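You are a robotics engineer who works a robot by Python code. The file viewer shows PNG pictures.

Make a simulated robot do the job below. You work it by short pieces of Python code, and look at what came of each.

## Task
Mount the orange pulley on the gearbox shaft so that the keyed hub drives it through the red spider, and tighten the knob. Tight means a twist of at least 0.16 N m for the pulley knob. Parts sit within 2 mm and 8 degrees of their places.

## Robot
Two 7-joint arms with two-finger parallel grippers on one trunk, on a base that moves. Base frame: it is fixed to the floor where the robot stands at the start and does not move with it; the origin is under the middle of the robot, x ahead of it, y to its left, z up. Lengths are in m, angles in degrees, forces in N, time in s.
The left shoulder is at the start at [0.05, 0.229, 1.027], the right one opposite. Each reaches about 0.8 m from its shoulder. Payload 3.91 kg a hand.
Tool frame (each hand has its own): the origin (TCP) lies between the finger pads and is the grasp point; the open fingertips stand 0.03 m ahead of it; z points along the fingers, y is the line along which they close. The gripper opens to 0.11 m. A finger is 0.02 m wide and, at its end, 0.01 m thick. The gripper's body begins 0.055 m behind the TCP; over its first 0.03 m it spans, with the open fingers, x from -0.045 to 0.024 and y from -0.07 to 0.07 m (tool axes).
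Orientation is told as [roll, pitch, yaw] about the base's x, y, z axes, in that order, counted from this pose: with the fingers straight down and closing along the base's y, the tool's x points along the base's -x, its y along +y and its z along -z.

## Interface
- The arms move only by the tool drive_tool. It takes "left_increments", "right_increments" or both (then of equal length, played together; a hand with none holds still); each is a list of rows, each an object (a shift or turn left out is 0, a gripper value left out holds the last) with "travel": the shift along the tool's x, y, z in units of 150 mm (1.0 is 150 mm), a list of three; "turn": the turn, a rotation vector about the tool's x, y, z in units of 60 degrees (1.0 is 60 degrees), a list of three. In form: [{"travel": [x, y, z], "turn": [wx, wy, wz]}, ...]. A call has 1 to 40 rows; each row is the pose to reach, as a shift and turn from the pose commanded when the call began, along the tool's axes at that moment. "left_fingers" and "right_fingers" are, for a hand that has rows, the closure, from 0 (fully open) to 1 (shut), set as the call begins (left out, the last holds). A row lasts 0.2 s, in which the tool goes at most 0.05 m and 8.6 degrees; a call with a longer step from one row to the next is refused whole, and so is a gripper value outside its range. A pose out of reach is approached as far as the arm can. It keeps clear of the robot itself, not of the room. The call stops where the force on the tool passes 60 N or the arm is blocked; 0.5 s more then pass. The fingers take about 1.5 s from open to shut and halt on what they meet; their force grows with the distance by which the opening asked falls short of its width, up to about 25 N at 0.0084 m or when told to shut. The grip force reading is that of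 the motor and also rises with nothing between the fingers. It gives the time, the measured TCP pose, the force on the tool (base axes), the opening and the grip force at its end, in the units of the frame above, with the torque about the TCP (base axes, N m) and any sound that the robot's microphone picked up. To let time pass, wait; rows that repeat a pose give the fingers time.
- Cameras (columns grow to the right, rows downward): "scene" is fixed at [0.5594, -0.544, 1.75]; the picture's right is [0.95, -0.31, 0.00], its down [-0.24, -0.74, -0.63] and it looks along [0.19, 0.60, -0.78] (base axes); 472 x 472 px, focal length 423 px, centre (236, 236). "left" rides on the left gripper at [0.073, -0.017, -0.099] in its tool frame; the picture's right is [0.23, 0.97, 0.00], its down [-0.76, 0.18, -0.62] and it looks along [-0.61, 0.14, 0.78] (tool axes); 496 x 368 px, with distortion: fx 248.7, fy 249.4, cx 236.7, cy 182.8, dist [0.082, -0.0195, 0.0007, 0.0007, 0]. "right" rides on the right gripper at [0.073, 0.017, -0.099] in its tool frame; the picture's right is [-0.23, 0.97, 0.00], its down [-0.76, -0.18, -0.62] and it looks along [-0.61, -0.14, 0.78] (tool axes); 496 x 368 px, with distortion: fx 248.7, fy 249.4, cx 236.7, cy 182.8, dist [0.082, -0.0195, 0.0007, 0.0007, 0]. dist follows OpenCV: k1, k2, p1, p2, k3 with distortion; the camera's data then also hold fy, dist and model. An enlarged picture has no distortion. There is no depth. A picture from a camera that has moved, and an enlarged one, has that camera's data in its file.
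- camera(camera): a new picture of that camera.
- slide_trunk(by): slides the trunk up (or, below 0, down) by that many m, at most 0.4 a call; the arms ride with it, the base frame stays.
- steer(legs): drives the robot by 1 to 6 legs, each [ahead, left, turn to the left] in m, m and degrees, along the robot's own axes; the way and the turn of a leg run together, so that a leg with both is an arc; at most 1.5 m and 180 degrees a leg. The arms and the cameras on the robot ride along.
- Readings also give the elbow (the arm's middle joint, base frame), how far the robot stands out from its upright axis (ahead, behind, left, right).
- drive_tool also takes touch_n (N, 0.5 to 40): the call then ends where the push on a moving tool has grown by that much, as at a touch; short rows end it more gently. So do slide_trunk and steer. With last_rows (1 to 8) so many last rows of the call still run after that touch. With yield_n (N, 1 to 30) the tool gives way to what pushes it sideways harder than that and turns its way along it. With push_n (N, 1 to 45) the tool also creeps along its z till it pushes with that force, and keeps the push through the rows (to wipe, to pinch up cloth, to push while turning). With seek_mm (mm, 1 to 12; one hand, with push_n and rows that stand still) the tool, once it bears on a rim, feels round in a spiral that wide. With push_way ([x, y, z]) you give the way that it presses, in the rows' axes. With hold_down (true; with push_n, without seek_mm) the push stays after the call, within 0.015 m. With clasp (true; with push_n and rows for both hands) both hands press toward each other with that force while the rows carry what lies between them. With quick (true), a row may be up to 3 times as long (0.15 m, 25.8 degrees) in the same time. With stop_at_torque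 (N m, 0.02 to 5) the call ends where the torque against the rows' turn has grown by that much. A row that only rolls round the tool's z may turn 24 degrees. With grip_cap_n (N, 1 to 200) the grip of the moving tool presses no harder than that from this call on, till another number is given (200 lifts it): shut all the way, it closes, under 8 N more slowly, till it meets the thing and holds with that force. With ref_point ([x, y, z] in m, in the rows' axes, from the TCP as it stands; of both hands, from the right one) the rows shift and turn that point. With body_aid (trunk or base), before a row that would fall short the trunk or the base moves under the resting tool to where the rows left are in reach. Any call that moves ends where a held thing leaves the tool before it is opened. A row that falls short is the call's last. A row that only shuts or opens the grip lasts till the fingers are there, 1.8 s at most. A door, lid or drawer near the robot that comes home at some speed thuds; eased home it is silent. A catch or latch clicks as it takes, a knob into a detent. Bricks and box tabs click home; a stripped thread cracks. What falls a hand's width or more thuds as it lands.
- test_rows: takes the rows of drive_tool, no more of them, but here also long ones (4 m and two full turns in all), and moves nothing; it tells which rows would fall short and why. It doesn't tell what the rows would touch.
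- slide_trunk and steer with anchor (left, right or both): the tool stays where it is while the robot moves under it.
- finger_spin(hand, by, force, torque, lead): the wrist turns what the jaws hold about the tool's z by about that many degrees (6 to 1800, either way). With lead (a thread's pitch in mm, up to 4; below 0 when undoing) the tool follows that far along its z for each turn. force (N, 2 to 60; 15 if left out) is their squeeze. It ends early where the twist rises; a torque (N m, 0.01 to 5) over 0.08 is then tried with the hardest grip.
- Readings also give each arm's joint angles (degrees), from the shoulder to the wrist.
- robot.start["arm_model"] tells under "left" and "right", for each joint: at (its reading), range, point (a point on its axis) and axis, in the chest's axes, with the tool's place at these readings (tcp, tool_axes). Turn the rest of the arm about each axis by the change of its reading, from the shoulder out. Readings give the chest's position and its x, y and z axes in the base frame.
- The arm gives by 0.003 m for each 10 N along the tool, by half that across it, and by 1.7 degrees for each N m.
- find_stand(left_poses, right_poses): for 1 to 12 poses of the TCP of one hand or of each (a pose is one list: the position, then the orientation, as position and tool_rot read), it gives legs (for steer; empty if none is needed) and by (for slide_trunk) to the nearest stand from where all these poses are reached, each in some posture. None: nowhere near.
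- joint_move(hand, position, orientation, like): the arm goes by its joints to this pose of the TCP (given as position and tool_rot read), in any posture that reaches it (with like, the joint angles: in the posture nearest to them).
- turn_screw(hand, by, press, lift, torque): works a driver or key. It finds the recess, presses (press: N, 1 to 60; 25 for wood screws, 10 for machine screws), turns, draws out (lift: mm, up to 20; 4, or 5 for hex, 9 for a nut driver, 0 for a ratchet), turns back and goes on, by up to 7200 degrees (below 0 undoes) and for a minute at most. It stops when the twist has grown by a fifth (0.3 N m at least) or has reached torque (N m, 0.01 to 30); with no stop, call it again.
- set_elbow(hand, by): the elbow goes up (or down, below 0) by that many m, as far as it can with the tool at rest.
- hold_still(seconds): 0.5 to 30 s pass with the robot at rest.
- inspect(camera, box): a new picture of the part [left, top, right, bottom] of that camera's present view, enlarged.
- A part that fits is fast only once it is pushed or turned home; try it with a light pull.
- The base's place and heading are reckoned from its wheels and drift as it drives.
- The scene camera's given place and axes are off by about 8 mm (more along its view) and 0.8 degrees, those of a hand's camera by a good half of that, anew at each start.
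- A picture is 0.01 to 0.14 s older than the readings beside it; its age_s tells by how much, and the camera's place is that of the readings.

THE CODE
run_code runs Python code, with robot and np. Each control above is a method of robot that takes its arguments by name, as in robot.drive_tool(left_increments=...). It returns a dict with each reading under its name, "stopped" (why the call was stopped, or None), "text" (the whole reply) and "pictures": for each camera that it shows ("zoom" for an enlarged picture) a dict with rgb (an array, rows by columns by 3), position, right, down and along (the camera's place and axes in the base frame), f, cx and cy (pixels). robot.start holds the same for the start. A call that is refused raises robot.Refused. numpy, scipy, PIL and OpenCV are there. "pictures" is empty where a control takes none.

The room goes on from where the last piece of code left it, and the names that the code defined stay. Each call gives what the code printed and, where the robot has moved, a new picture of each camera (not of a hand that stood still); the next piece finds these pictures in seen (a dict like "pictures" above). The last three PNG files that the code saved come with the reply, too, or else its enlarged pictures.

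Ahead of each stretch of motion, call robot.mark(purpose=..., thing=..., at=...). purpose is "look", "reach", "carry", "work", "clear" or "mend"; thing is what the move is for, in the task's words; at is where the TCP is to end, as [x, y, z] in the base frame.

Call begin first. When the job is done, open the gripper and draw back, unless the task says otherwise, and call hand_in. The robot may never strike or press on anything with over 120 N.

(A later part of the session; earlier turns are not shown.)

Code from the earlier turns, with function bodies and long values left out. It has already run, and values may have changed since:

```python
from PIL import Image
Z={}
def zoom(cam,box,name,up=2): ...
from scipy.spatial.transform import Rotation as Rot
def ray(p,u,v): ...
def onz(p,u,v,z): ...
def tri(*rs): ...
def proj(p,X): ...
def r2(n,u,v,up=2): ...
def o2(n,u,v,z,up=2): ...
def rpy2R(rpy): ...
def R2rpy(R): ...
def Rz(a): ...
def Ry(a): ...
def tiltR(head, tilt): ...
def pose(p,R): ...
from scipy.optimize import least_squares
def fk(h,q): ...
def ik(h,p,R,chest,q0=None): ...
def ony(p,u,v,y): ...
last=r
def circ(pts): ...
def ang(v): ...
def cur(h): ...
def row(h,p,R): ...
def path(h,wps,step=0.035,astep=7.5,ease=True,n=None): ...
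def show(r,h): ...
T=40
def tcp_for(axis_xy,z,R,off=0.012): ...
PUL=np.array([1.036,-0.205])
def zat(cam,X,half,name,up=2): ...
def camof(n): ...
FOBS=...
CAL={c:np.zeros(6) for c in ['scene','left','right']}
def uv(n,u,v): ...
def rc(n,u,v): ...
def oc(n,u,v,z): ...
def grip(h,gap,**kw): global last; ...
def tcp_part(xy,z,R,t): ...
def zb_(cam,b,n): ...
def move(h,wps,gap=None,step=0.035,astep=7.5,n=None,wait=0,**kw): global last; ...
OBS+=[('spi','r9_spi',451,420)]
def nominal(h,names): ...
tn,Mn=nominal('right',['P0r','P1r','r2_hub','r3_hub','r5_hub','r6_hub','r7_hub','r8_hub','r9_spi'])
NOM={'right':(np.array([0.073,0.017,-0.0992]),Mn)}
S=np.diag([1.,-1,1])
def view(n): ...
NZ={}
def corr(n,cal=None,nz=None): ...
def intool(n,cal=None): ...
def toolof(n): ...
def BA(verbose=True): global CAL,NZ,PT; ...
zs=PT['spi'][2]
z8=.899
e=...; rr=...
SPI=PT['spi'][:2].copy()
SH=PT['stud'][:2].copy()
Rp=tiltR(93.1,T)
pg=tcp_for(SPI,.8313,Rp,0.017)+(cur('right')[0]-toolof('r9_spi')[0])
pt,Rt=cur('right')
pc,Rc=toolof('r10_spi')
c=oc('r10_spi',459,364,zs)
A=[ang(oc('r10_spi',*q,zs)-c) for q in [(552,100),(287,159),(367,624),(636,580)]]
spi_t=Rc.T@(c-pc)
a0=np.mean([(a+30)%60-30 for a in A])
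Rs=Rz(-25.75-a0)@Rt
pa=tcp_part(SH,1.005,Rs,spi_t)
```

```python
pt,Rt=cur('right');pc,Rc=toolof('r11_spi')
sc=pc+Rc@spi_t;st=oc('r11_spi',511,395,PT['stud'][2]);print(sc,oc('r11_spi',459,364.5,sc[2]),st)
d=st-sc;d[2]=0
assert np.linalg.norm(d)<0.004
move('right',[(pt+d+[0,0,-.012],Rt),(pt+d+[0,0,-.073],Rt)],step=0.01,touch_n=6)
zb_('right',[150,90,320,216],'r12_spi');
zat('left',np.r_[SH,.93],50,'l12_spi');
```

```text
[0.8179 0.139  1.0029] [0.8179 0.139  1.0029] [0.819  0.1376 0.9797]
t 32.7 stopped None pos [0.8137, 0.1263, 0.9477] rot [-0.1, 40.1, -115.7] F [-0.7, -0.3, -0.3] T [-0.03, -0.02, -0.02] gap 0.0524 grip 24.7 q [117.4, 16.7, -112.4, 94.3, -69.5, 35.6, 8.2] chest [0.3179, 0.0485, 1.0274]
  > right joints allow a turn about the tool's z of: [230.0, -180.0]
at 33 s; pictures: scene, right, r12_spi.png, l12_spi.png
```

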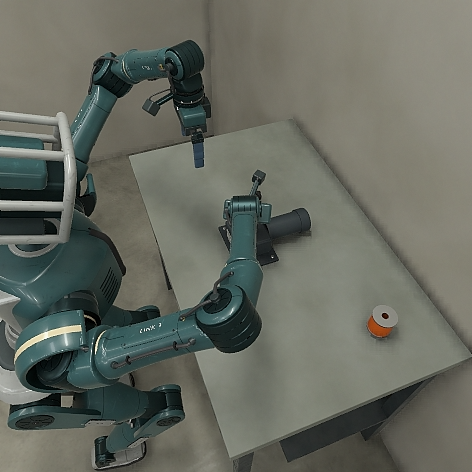

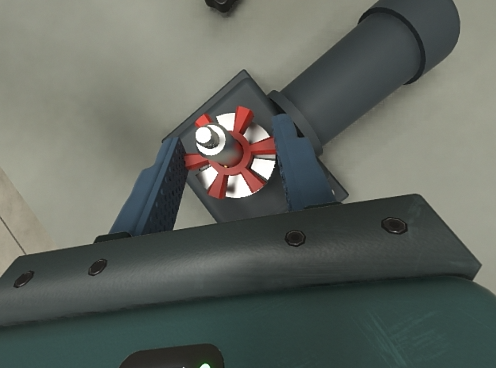

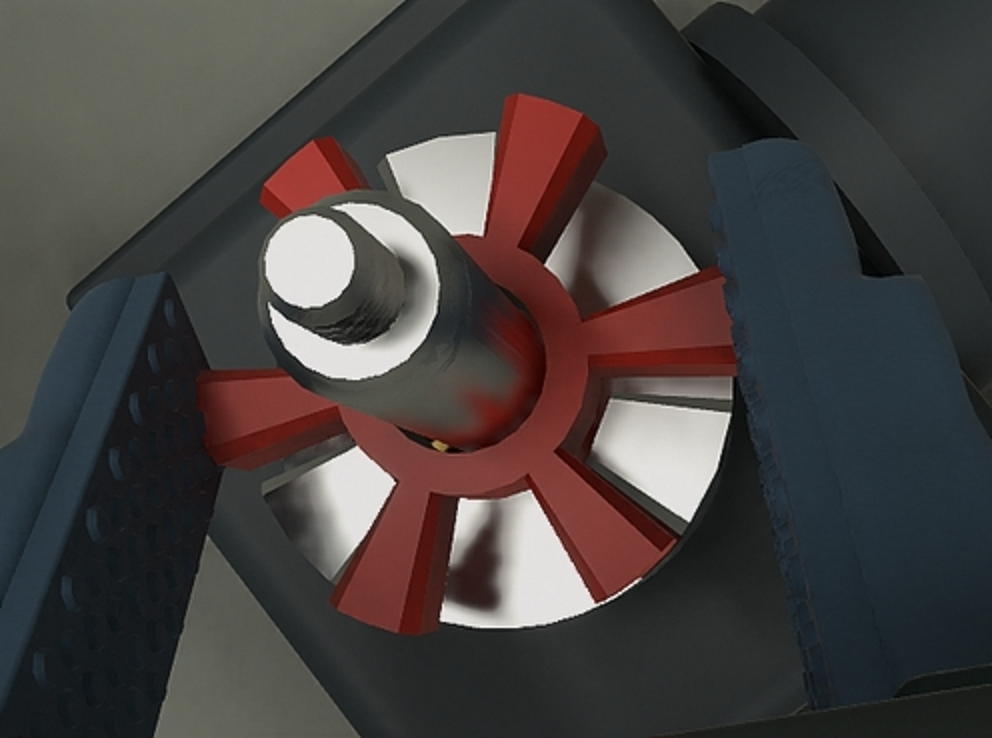

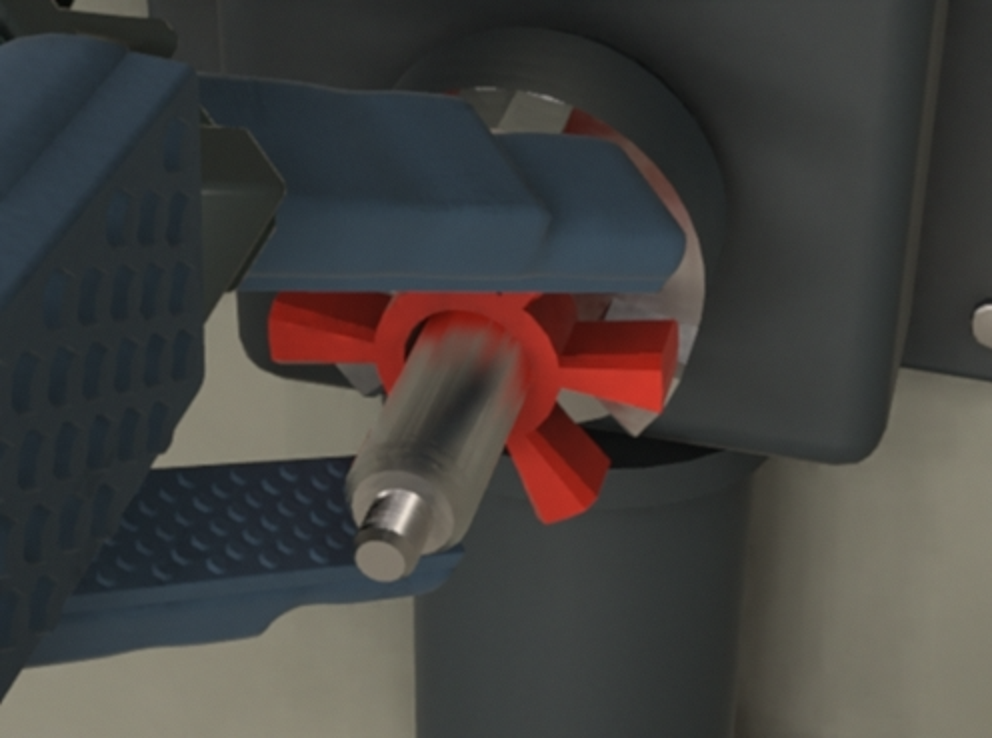

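```python
pt,Rt=cur('right');pc,Rc=toolof('r12_spi')
sc=pc+Rc@spi_t;st=oc('r12_spi',310,260,PT['stud'][2]);print(sc,st)
c,rr,e=circ([oc('r12_spi',*q,.901) for q in [(445,620),(520,628),(590,611),(697,271),(640,207)]]);print(c,rr,e)
for z in [.914]:
    J=[oc('r12_spi',*q,z) for q in [(386,155),(495,132),(728,412),(689,522),(263,495),(333,580)]]
    cj=circ(J);print(cj,[round(ang(j[:2]-cj[0]),1) for j in J])
aj=np.mean([ang(j[:2]-cj[0])%120 for j in J]);
A=[ang(oc('r12_spi',*q,sc[2])-sc)%60 for q in [(552,100),(287,159),(367,624),(636,580)]]
da=aj-30-np.mean(A);print(aj,A,da)
d=np.r_[cj[0]-sc[:2],0];print(d)
assert abs(da)<3 and np.linalg.norm(d)<.002
move('right',[(pt+d+[0,0,-.003],Rz(da)@Rt),(pt+d+[0,0,-.023],Rz(da)@Rt)],step=0.0025,touch_n=8)
zb_('right',[150,90,320,216],'r13_spi');
zat('left',np.r_[SH,.93],50,'l13_spi');
```

```text
[0.819  0.1368 0.9297] [0.8187 0.1371 0.9797]
[0.8185 0.1369] 0.02696516709731173 0.00011334762597700585
(array([0.8185, 0.1373]), np.float64(0.02699486786390902), np.float64(0.0001074224273870705)) [77.0, 50.8, -43.4, -69.6, 171.1, -162.6]
63.89254378485117 [34.72966341254428, 34.48724609203737, 34.64827115012949, 33.835845414066696] -0.5327127323432848
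[-0.0005  0.0005  0.    ]
t 35.5 stopped stopped in row 11 (right hand): the force on the tool changed by as much as was asked; the commanded pose now lies on the row's line, as far along as the tool got pos [0.8142, 0.1275, 0.932] rot [0.2, 40.6, -116.2] F [-0.1, 0.2, 2.9] T [-0.02, 0.01, 0.03] gap 0.0524 grip 24.8 q [117.0, 16.0, -114.5, 95.3, -72.6, 32.6, 11.6] chest [0.3178, 0.0484, 1.0274]
  > right joints allow a turn about the tool's z of: [230.0, -180.0]
  > stopped in row 11 (right hand): the force on the tool changed by as much as was asked; the commanded pose now lies on the row's line, as far along as the tool got
at 35 s; pictures: scene, right, r13_spi.png, l13_spi.png
```

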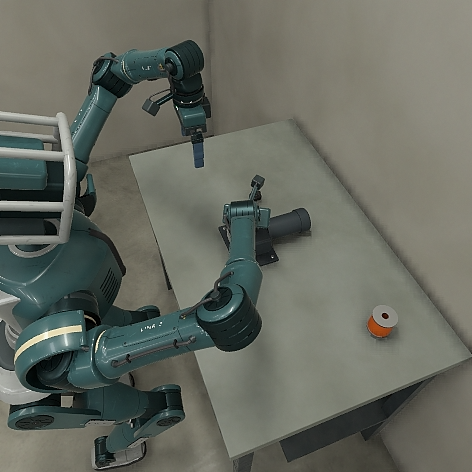

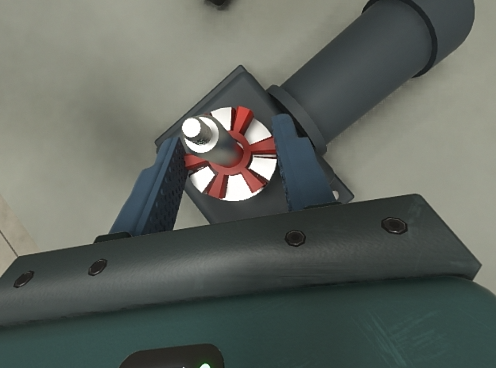

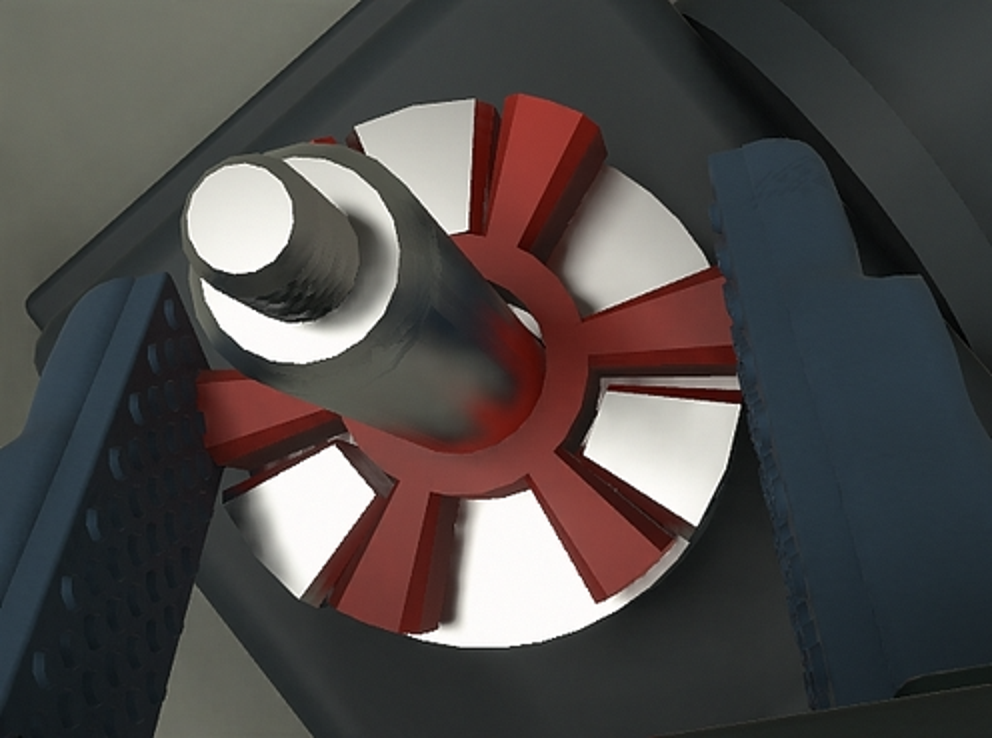

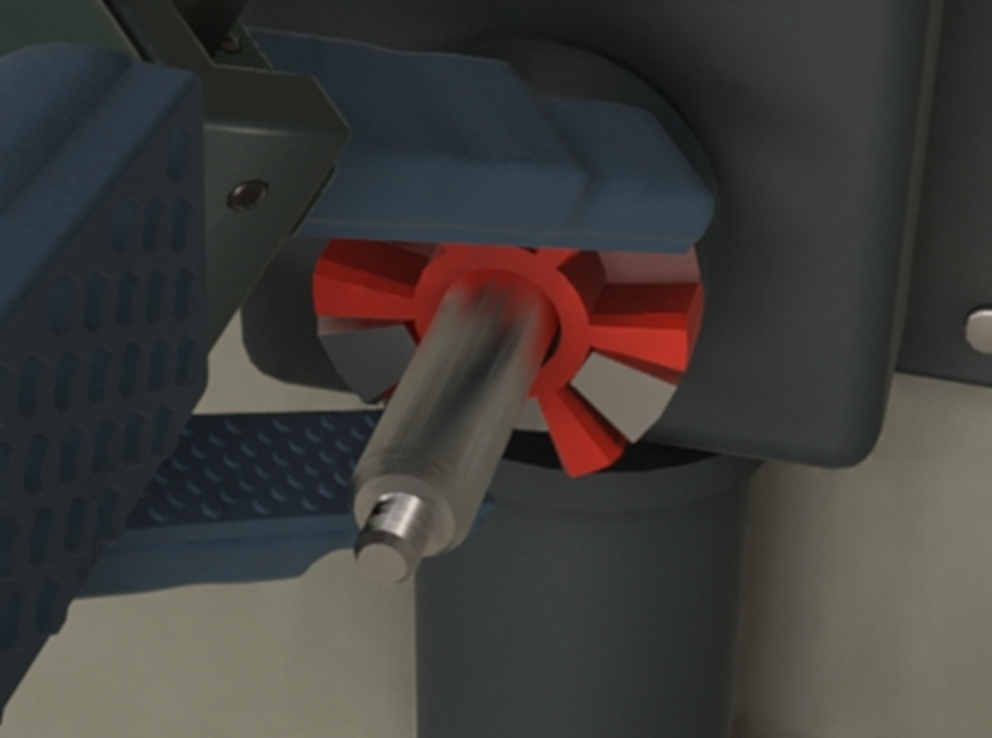

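```python
p=zoom('scene',[360,300,404,344],'s_pul')
im=np.asarray(Image.open('s_pul.png')).astype(float)
Image.fromarray(np.clip((im-20)*2.0,0,255).astype(np.uint8)).save('s_pul.png')
zat('left',np.r_[PUL,.82],30,'l13_pul');
```

```text
at 35 s; pictures: s_pul.png, l13_pul.png
```

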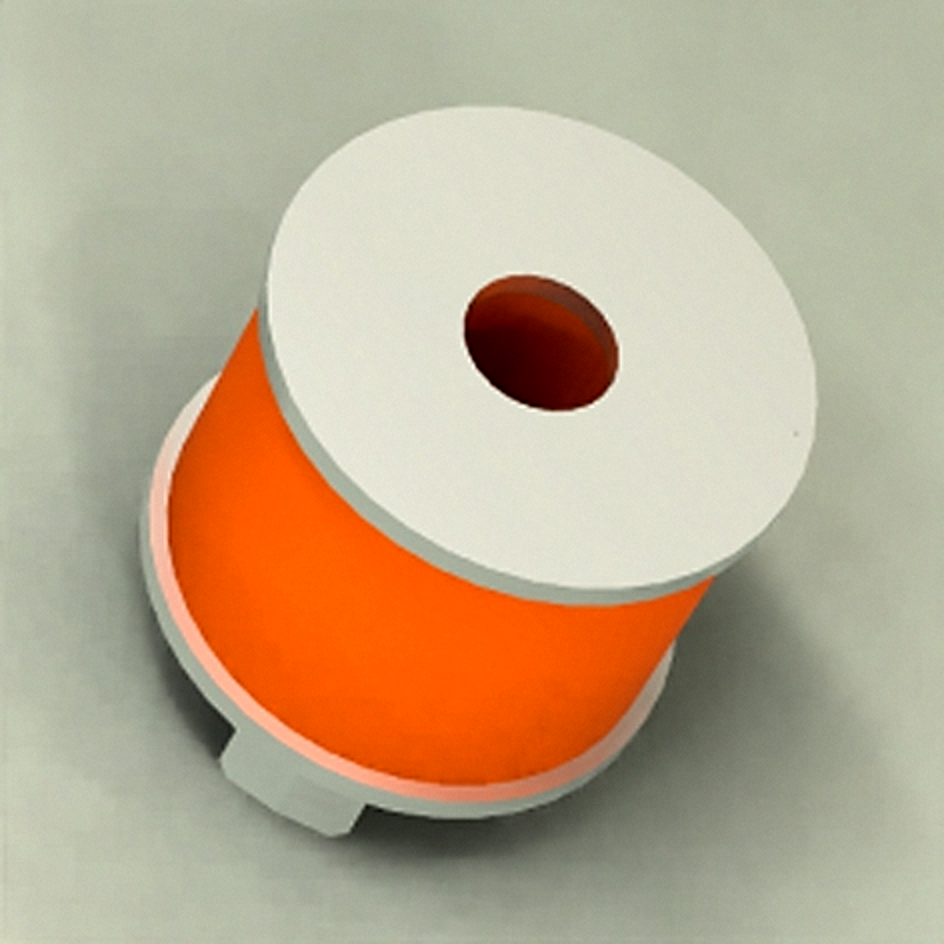

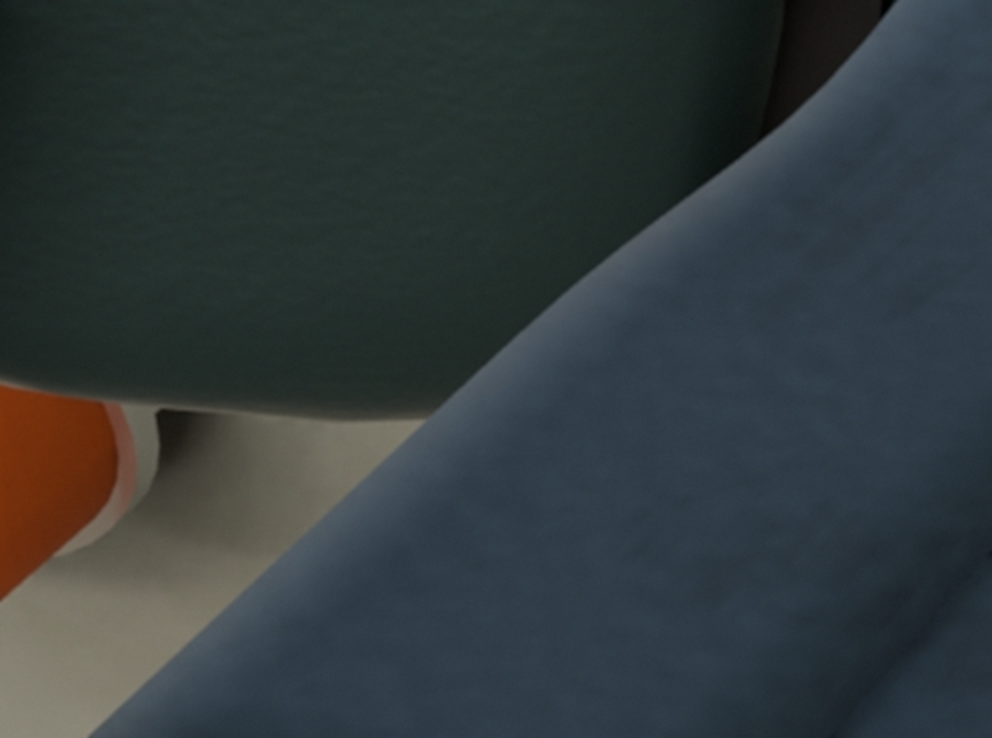

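```python
top=[(267,290),(300,185),(380,123),(485,105),(620,133),(740,220),(802,320),(817,400),(790,500),(712,566),(605,588),(480,563),(370,495),(295,400)]
low=[(143,540),(160,620),(236,726),(366,804),(460,818),(560,795),(640,730)]
for z in [.862,.866,.870,.874]: print(z,circ([oc('s_pul',*q,z) for q in top]),oc('s_pul',541.5,343,z))
for z in [.812,.815,.818]:
    c,rr,e=circ([oc('s_pul',*q,z) for q in low]);print(z,c,rr,e,[ang(oc('s_pul',*q,z)[:2]-c) for q in [(236,726),(366,804)]],[(ang(oc('s_pul',*q,z-.013)[:2]-c),np.linalg.norm(oc('s_pul',*q,z-.013)[:2]-c)) for q in [(224,777),(330,837)]])
```

```text
0.862 (array([ 1.0427, -0.2068]), np.float64(0.02971424315305493), np.float64(0.0001089234217693985)) [ 1.0426 -0.207   0.862 ]
0.866 (array([ 1.0405, -0.2083]), np.float64(0.029581432012481968), np.float64(0.00010843657632620471)) [ 1.0404 -0.2085  0.866 ]
0.87 (array([ 1.0383, -0.2099]), np.float64(0.029448620871936334), np.float64(0.00010794973088300542)) [ 1.0382 -0.2101  0.87  ]
0.874 (array([ 1.0361, -0.2114]), np.float64(0.029315809731388108), np.float64(0.00010746288543979288)) [ 1.036  -0.2116  0.874 ]
0.812 [ 1.0393 -0.2094] 0.029312543451637776 0.0001144828152435009 [-159.4675278698513, -128.1242643699536] [(-156.9487615359847, np.float64(0.027707542768180042)), (-129.97756101994096, np.float64(0.0275246278241267))]
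0.815 [ 1.0378 -0.2105] 0.029219481086030896 0.0001141193516763364 [-159.46752786987042, -128.12426436996236] [(-156.95992432640446, np.float64(0.027595614113433826)), (-129.96372949180466, np.float64(0.027413569993500416))]
0.818 [ 1.0362 -0.2116] 0.029126418720405247 0.00011375588810927447 [-159.46752786991794, -128.1242643699726] [(-156.97117803844213, np.float64(0.027483686514663683)), (-129.94978544008418, np.float64(0.02730251377341752))]
at 35 s; pictures: none, as the robot has not moved
```

```python
def ytool(n,u,v,y):
    o,d=ray(intool(n),*uv(n,u,v));return o+d*(y-o[1])/d[1]
for q in [(168,272),(100,440),(0,665),(222,470),(180,630),(155,737)]: print(q,ytool('r10_spi',*q,-0.0265))
print(circ([oc('s_pul',*q,.818) for q in [(176,465),(168,520),(190,615),(260,705),(350,760),(460,786),(570,757),(630,705)]]))
PUL=np.array([1.038,-0.2102])
pt,Rt=cur('right')
Rp=tiltR(35,T)
back=pt+np.array([-0.020,-0.050,0.025])
robot.mark(purpose="clear",thing="red spider",at=[float(x) for x in back])
move('right',[(back,Rt)],gap=0.085,wait=2,step=0.025)
zb_('right',[130,10,300,136],'r14_spi')
robot.mark(purpose="reach",thing="orange pulley",at=[float(x) for x in tcp_for(PUL,.851,Rp,0.02)])
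hov=tcp_for(PUL,.851,Rp,0.02)+np.array([-0.02,-0.014,0.07])
move('right',[(np.array([0.85,-0.05,0.965]),tiltR(54,T)),(hov,Rp)],step=0.04)
zat('right',np.r_[PUL,.86],85,'r15_pul');
zat('left',np.r_[SH,.92],45,'l15_spi');
```

```text
(168, 272) [ 0.0102 -0.0265  0.0266]
(100, 440) [ 0.0106 -0.0265 -0.0028]
(0, 665) [ 0.0118 -0.0265 -0.0308]
(222, 470) [-0.0087 -0.0265  0.0189]
(180, 630) [-0.0088 -0.0265 -0.0052]
(155, 737) [-0.0093 -0.0265 -0.0178]
(array([ 1.0381, -0.21  ]), np.float64(0.027217992997977777), np.float64(0.00010597634846043466))
t 37.5 stopped None pos [0.7934, 0.0781, 0.9568] rot [0.6, 40.2, -116.0] F [-0.1, -0.6, 0.2] T [-0.02, 0.03, 0.0] gap 0.0848 grip 0.1 q [121.1, 26.0, -113.7, 104.3, -71.5, 35.9, 9.8] chest [0.318, 0.0484, 1.0274]
  > right joints allow a turn about the tool's z of: [220.0, -180.0]
t 40.2 stopped None pos [1.0078, -0.2323, 0.9197] rot [-0.1, 40.0, -144.8] F [-0.3, 0.4, -1.2] T [0.02, -0.02, 0.0] gap 0.0848 grip 0.0 q [104.2, 39.7, -111.1, 57.4, -57.5, 49.1, -26.8] chest [0.3187, 0.0483, 1.027]
  > right joints allow a turn about the tool's z of: [210.0, -150.0]
at 40 s; pictures: scene, right, r14_spi.png, r15_pul.png, l15_spi.png
```

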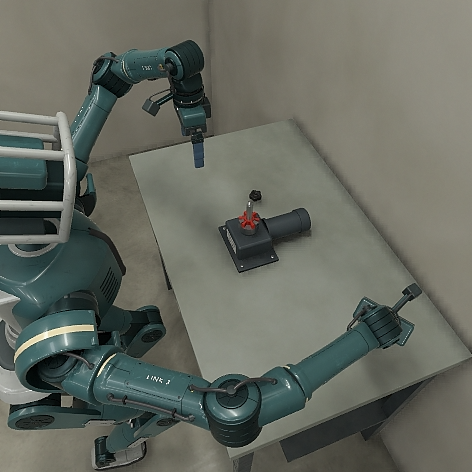

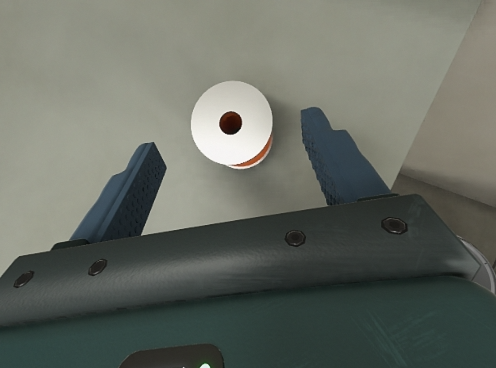

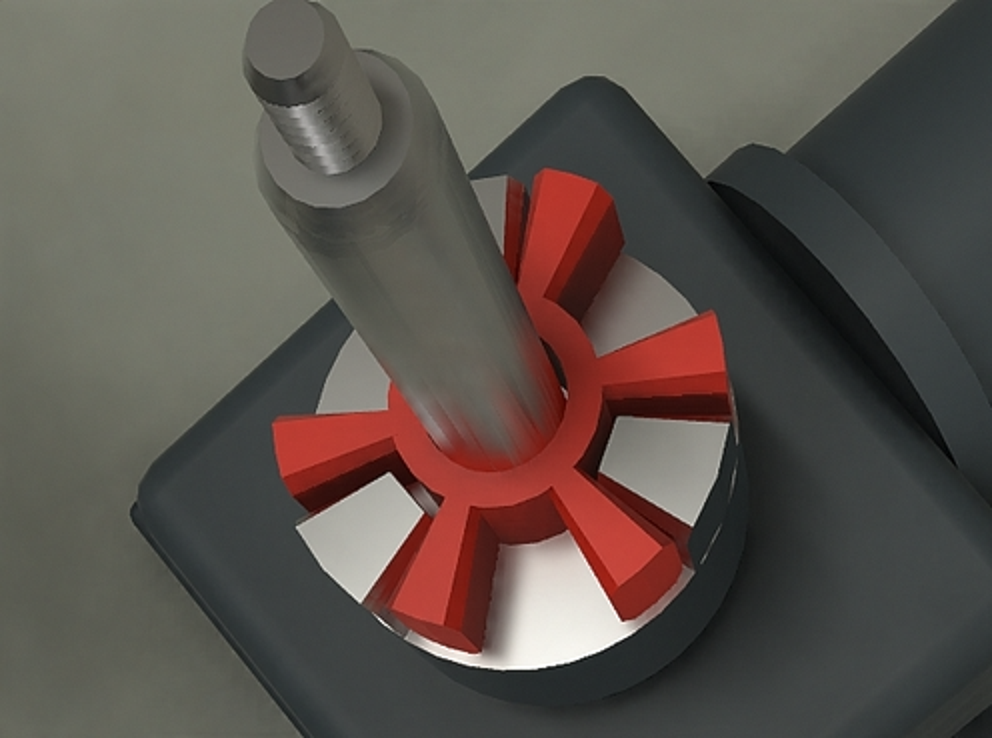

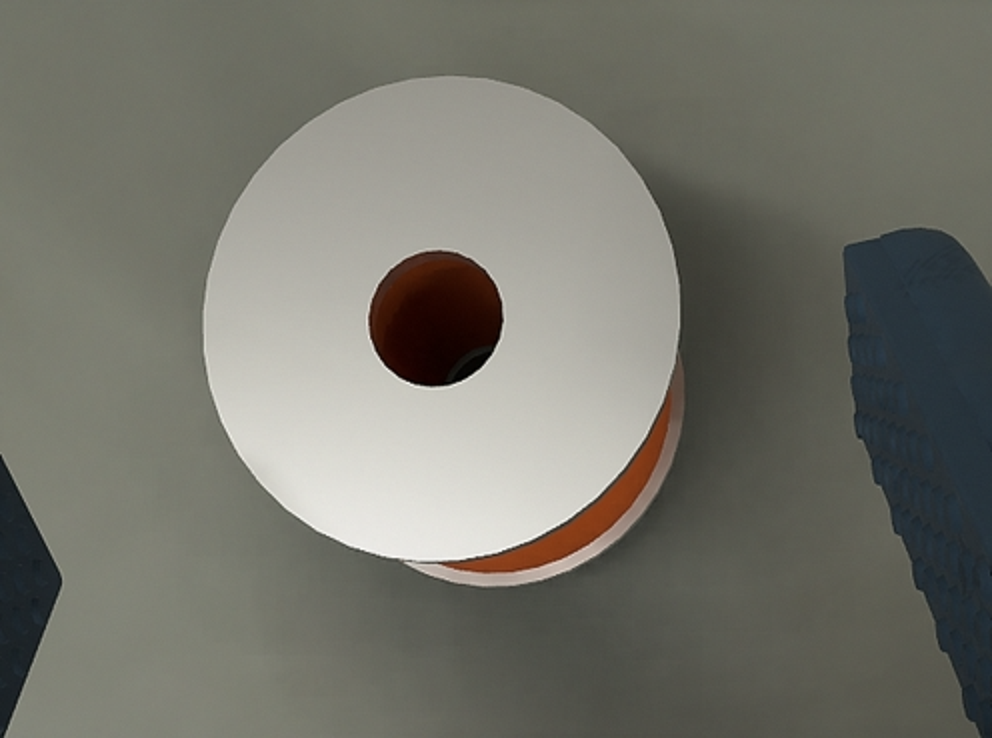

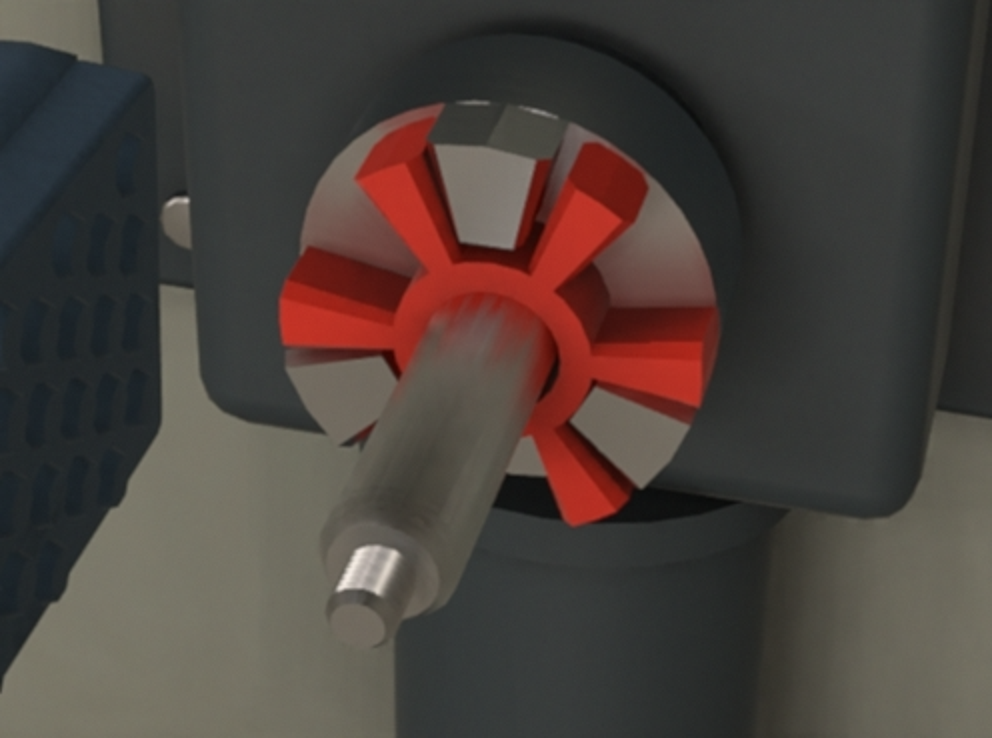

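```python
_view=view
def view(n): return 'l1' if (n[0]=='l' and int(n.split('_')[0][1:])<=19) else _view(n)
print([Z[n]['position'] for n in ['l1_shaft','l5_hub','l9_hub','l15_spi']])
OBS+=[('pul','s_pul',541.5,343),('pul','r15_pul',436,318.5),('stud','r14_spi',285,39),('stud','r12_spi',310,260),('stud','r11_spi',511,395),
      ('jt1','r14_spi',299,526),('jt1','l15_spi',537,159),('jt2','r14_spi',361,602),('jt2','l15_spi',434,144),('sa1','r14_spi',274,423),('sa1','l15_spi',621,224),('sa2','r14_spi',716,311),('sa2','l15_spi',521,476)][:-2]
BA()
zp=PT['pul'][2]
print(circ([oc('r15_pul',*q,zp) for q in [(203,320),(270,145),(450,75),(610,140),(680,300),(620,478),(430,562),(280,503)]]),circ([oc('s_pul',*q,zp) for q in top]))
print(toolof('r15_pul')[0])
```

```text
[array([0.6254, 0.1979, 1.2423]), array([0.6253, 0.1975, 1.2423]), array([0.6251, 0.1975, 1.2423]), array([0.6249, 0.1975, 1.2425])]
{'scene': array([-0.0062,  0.0062, -0.0119,  0.0034,  0.0074, -0.006 ]), 'left': array([ 0.0016, -0.0007,  0.0016, -0.0004, -0.0015, -0.0001]), 'right': array([ 0.006 ,  0.0028, -0.0023, -0.0061, -0.0045, -0.0049])} finger [ 0.      0.0003 -0.0021 -0.    ] [0.0001 0.0003 0.0009 0.0003]
b1 [0.7779 0.0648 0.815 ] [0.0005 0.0007 0.0012]
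b2 [0.7708 0.2067 0.8146] [0.0005 0.0007 0.0014]
hub [ 0.8551 -0.0743  0.8237] [0.0004 0.0005 0.0014]
hub5 [0.8191 0.1365 1.018 ] [0.0004 0.0005 0.0011]
j1 [ 0.8287 -0.0816  0.8241] [0.0005 0.0006 0.0015]
j2 [ 0.8462 -0.0486  0.8238] [0.0004 0.0005 0.0014]
jt1 [0.7921 0.1412 0.9128] [0.0004 0.0005 0.0013]
jt2 [0.7928 0.1287 0.9134] [0.0004 0.0005 0.0013]
keybot [0.8089 0.1377 0.8796] [0.0005 0.0006 0.0013]
keytop [0.8088 0.1375 0.899 ] [0.0004 0.0005 0.0012]
knob [0.9013 0.3013 0.8224] [0.0006 0.0009 0.0016]
kw1 [ 0.8436 -0.078   0.8236] [0.0004 0.0005 0.0014]
kw2 [ 0.847  -0.0833  0.8236] [0.0004 0.0005 0.0014]
pul [ 1.0371 -0.2104  0.8722] [0.0011 0.0012 0.0033]
sa1 [0.7973 0.1523 0.9147] [0.0004 0.0005 0.0012]
spi [ 0.7322 -0.1955  0.8159] [0.0005 0.0006 0.0014]
stud [0.8193 0.1377 0.9794] [0.0003 0.0005 0.0011]
big res [(('stud', 'l1_shaft'), array([-1.2, -3.4]))]
(array([ 1.0372, -0.2102]), np.float64(0.029363846635113978), np.float64(0.0003133767167932101)) (array([ 1.0372, -0.2103]), np.float64(0.0293890072192158), np.float64(0.0001037842477331783))
[ 1.0079 -0.2315  0.9212]
at 40 s; pictures: none, as the robot has not moved
```

```python
PUL=PT['pul'][:2].copy();SH=PT['stud'][:2].copy()
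pg=tcp_for(PUL,.8496,Rp,0.021)+(cur('right')[0]-toolof('r15_pul')[0])*[1,1,.5]
move('right',[(pg,Rp)],step=0.02,gap=0.078)
if np.linalg.norm(last['right_wrist_force'])<3: grip('right',0)
zb_('right',[110,60,320,216],'r16_pul');
zat('left',np.r_[PUL,.84],30,'l16_pul');
```

```text
t 41.8 stopped None pos [1.0274, -0.2188, 0.85] rot [-0.1, 39.9, -145.3] F [0.0, -0.6, -0.8] T [-0.02, 0.0, -0.02] gap 0.0777 grip 0.1 q [94.9, 34.9, -109.3, 50.6, -56.8, 43.5, -30.5] chest [0.3187, 0.0483, 1.027]
  > right joints allow a turn about the tool's z of: [220.0, -140.0]
t 42.9 stopped None pos [1.0273, -0.219, 0.8502] rot [0.2, 40.1, -145.2] F [-0.5, 0.1, 0.3] T [-0.03, -0.04, -0.02] gap 0.053 grip 25.2 q [95.0, 35.0, -109.5, 50.8, -57.1, 43.3, -30.2] chest [0.3186, 0.0483, 1.027]
  > left_mean force: [-0.08, -0.17, 0.01]
  > right_mean force: [-0.36, -0.26, -0.07]
  > right joints allow a turn about the tool's z of: [220.0, -140.0]
at 43 s; pictures: scene, right, r16_pul.png, l16_pul.png
```

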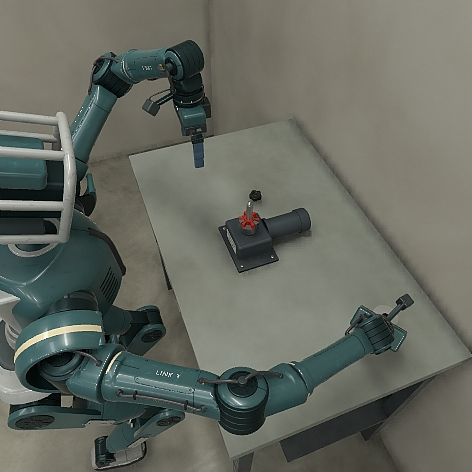

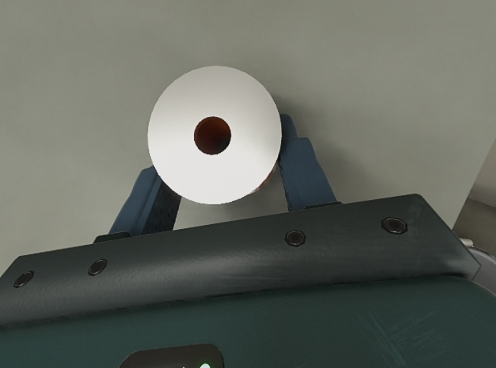

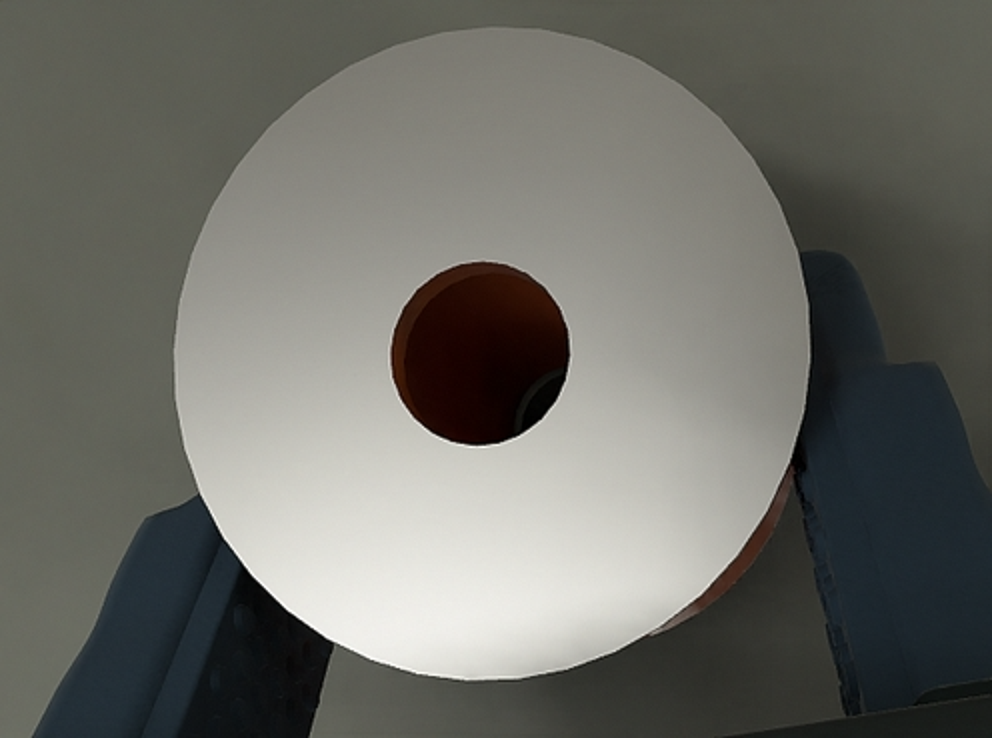

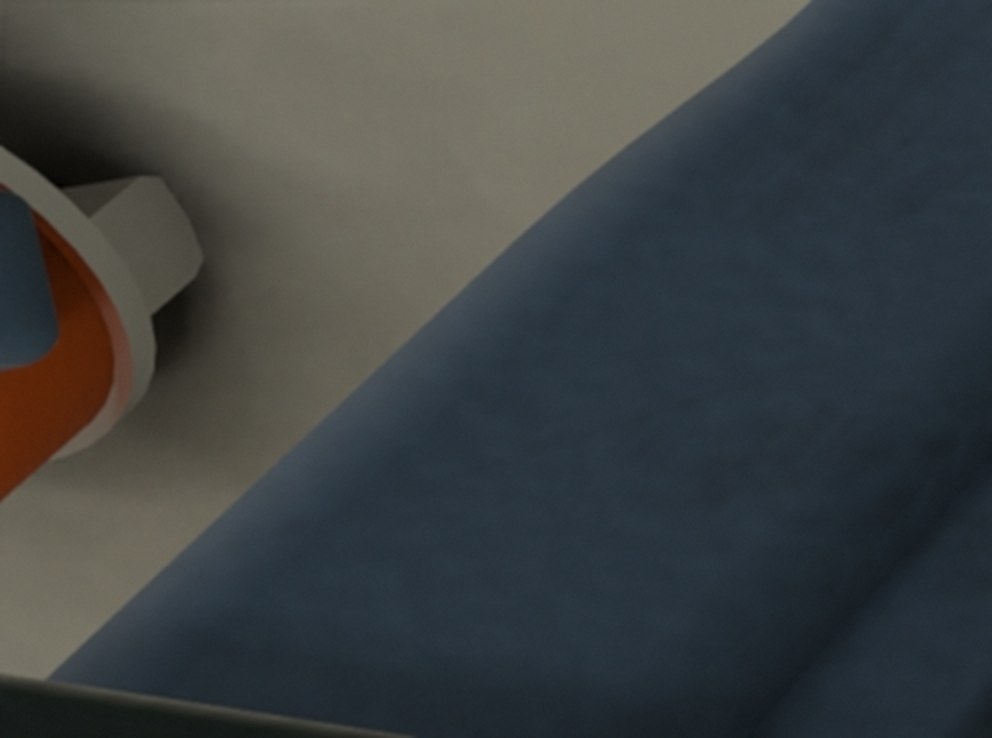

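```python
pt,Rt=cur('right');pc,Rc=toolof('r16_pul')
rim=[(174,350),(212,205),(350,65),(500,26),(660,73),(780,205),(810,345),(760,535),(620,647),(480,681),(332,641),(200,494)]
for z in [.869,.871,.873]: print(z,circ([oc('r16_pul',*q,z) for q in rim]),oc('r16_pul',480.5,353.5,z))
print(pc,pt)
from scipy.optimize import brentq
zp=brentq(lambda z:circ([oc('r16_pul',*q,z) for q in rim])[1]-0.0294,.86,.88);print(zp)
c=np.r_[circ([oc('r16_pul',*q,zp) for q in rim])[0],zp]
pul_t=Rc.T@(c-pc);pul_ax=Rc.T@np.array([0,0,1.]);print(pul_t)
pul_grip=(pt,Rt)
Rs=Rz(27.5)@Rt
pa=tcp_part(SH,1.057,Rs,pul_t);print(pa)
robot.mark(purpose="carry",thing="orange pulley",at=[float(x) for x in tcp_part(SH,.971,Rs,pul_t)])
move('right',[(pt+[-0.008,0.008,.05],Rz(2)@Rt),(np.array([.91,-0.04,1.01]),Rz(15)@Rt),(np.array([.84,.075,1.048]),Rz(24)@Rt),(pa,Rs)],step=0.037)
zb_('right',[110,60,320,216],'r17_pul');
zat('right',PT['knob'],32,'r17_knob');
zat('left',np.r_[SH,.97],70,'l17_pul');
```

```text
0.869 (array([ 1.039 , -0.2119]), np.float64(0.029541460798763408), np.float64(0.000180567789258173)) [ 1.039 -0.212  0.869]
0.871 (array([ 1.0388, -0.2126]), np.float64(0.02897784267256346), np.float64(0.00017712275721577027)) [ 1.0389 -0.2126  0.871 ]
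0.873 (array([ 1.0387, -0.2132]), np.float64(0.028414224546391992), np.float64(0.00017367772517335492)) [ 1.0387 -0.2133  0.873 ]
[ 1.0279 -0.2197  0.8496] [ 1.0273 -0.219   0.8502]
0.8695019739152943
[ 0.0231  0.0001 -0.0066]
[0.813  0.1258 1.0371]
t 46.3 stopped None pos [0.8132, 0.1252, 1.0359] rot [-0.5, 39.7, -117.9] F [0.2, 0.5, -3.0] T [-0.06, -0.01, 0.03] gap 0.0523 grip 23.8 q [124.8, 16.8, -107.2, 89.3, -59.9, 45.7, 5.4] chest [0.3192, 0.0482, 1.0273]
  > right joints allow a turn about the tool's z of: [220.0, -180.0]
at 46 s; pictures: scene, right, r17_pul.png, r17_knob.png, l17_pul.png
```

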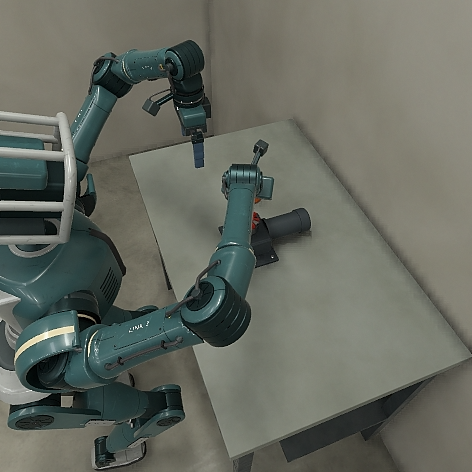

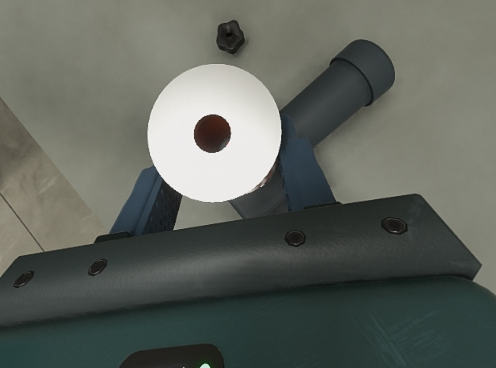

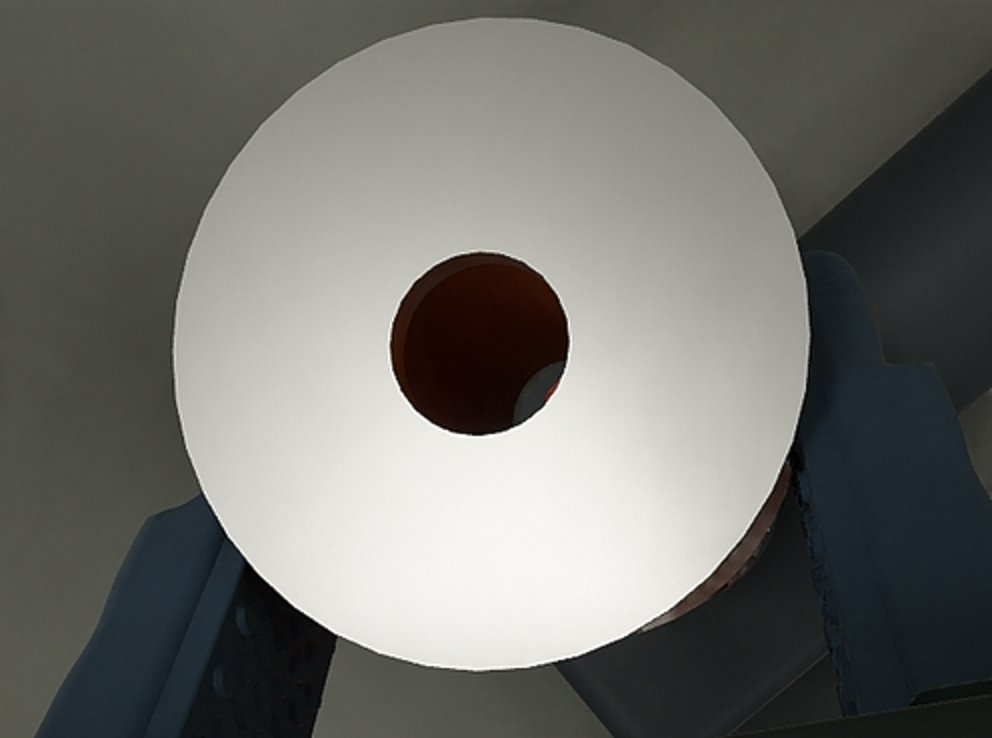

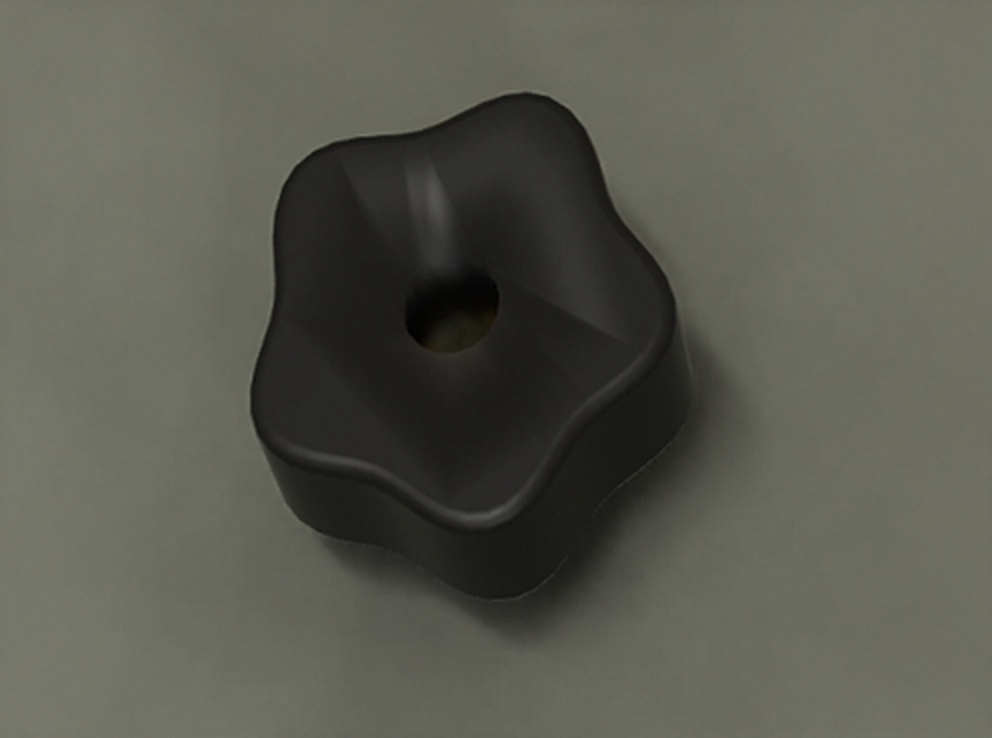

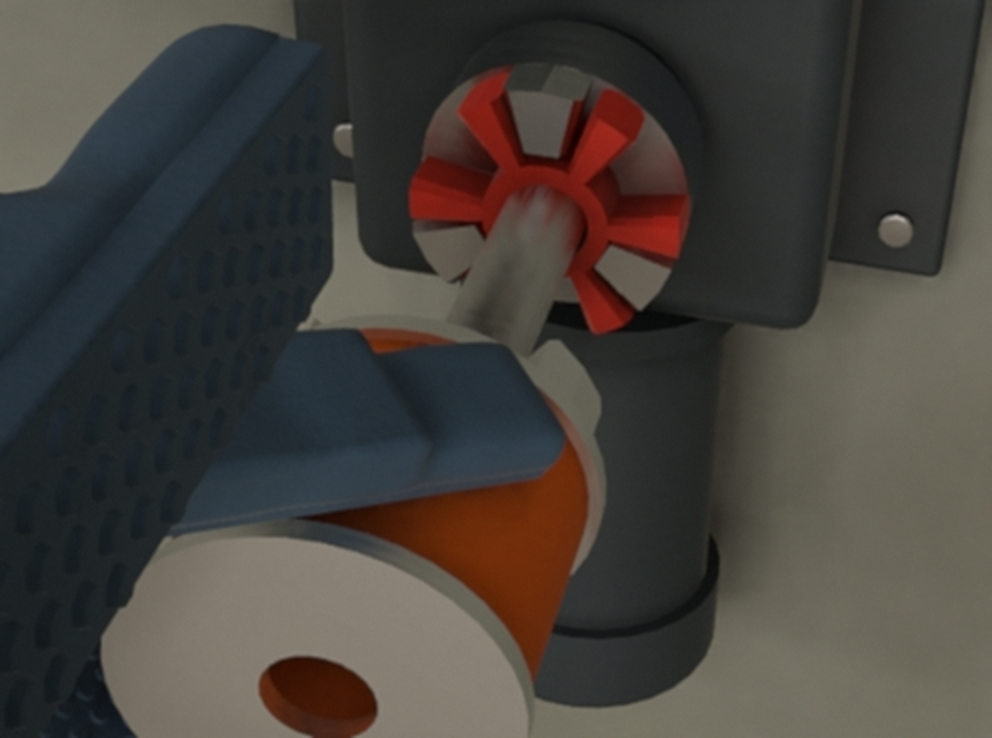

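```python
zb_('right',[184,110,248,158],'r17_bore')
im=np.asarray(Image.open('r17_bore.png')).astype(float)
Image.fromarray(np.clip(255*(im/255)**0.55,0,255).astype(np.uint8)).save('r17_bore.png')
zb_('left',[84,140,188,218],'l17_p2')
zb_('right',[228,158,292,206],'r17_low');
```

```text
at 46 s; pictures: r17_bore.png, l17_p2.png, r17_low.png
```

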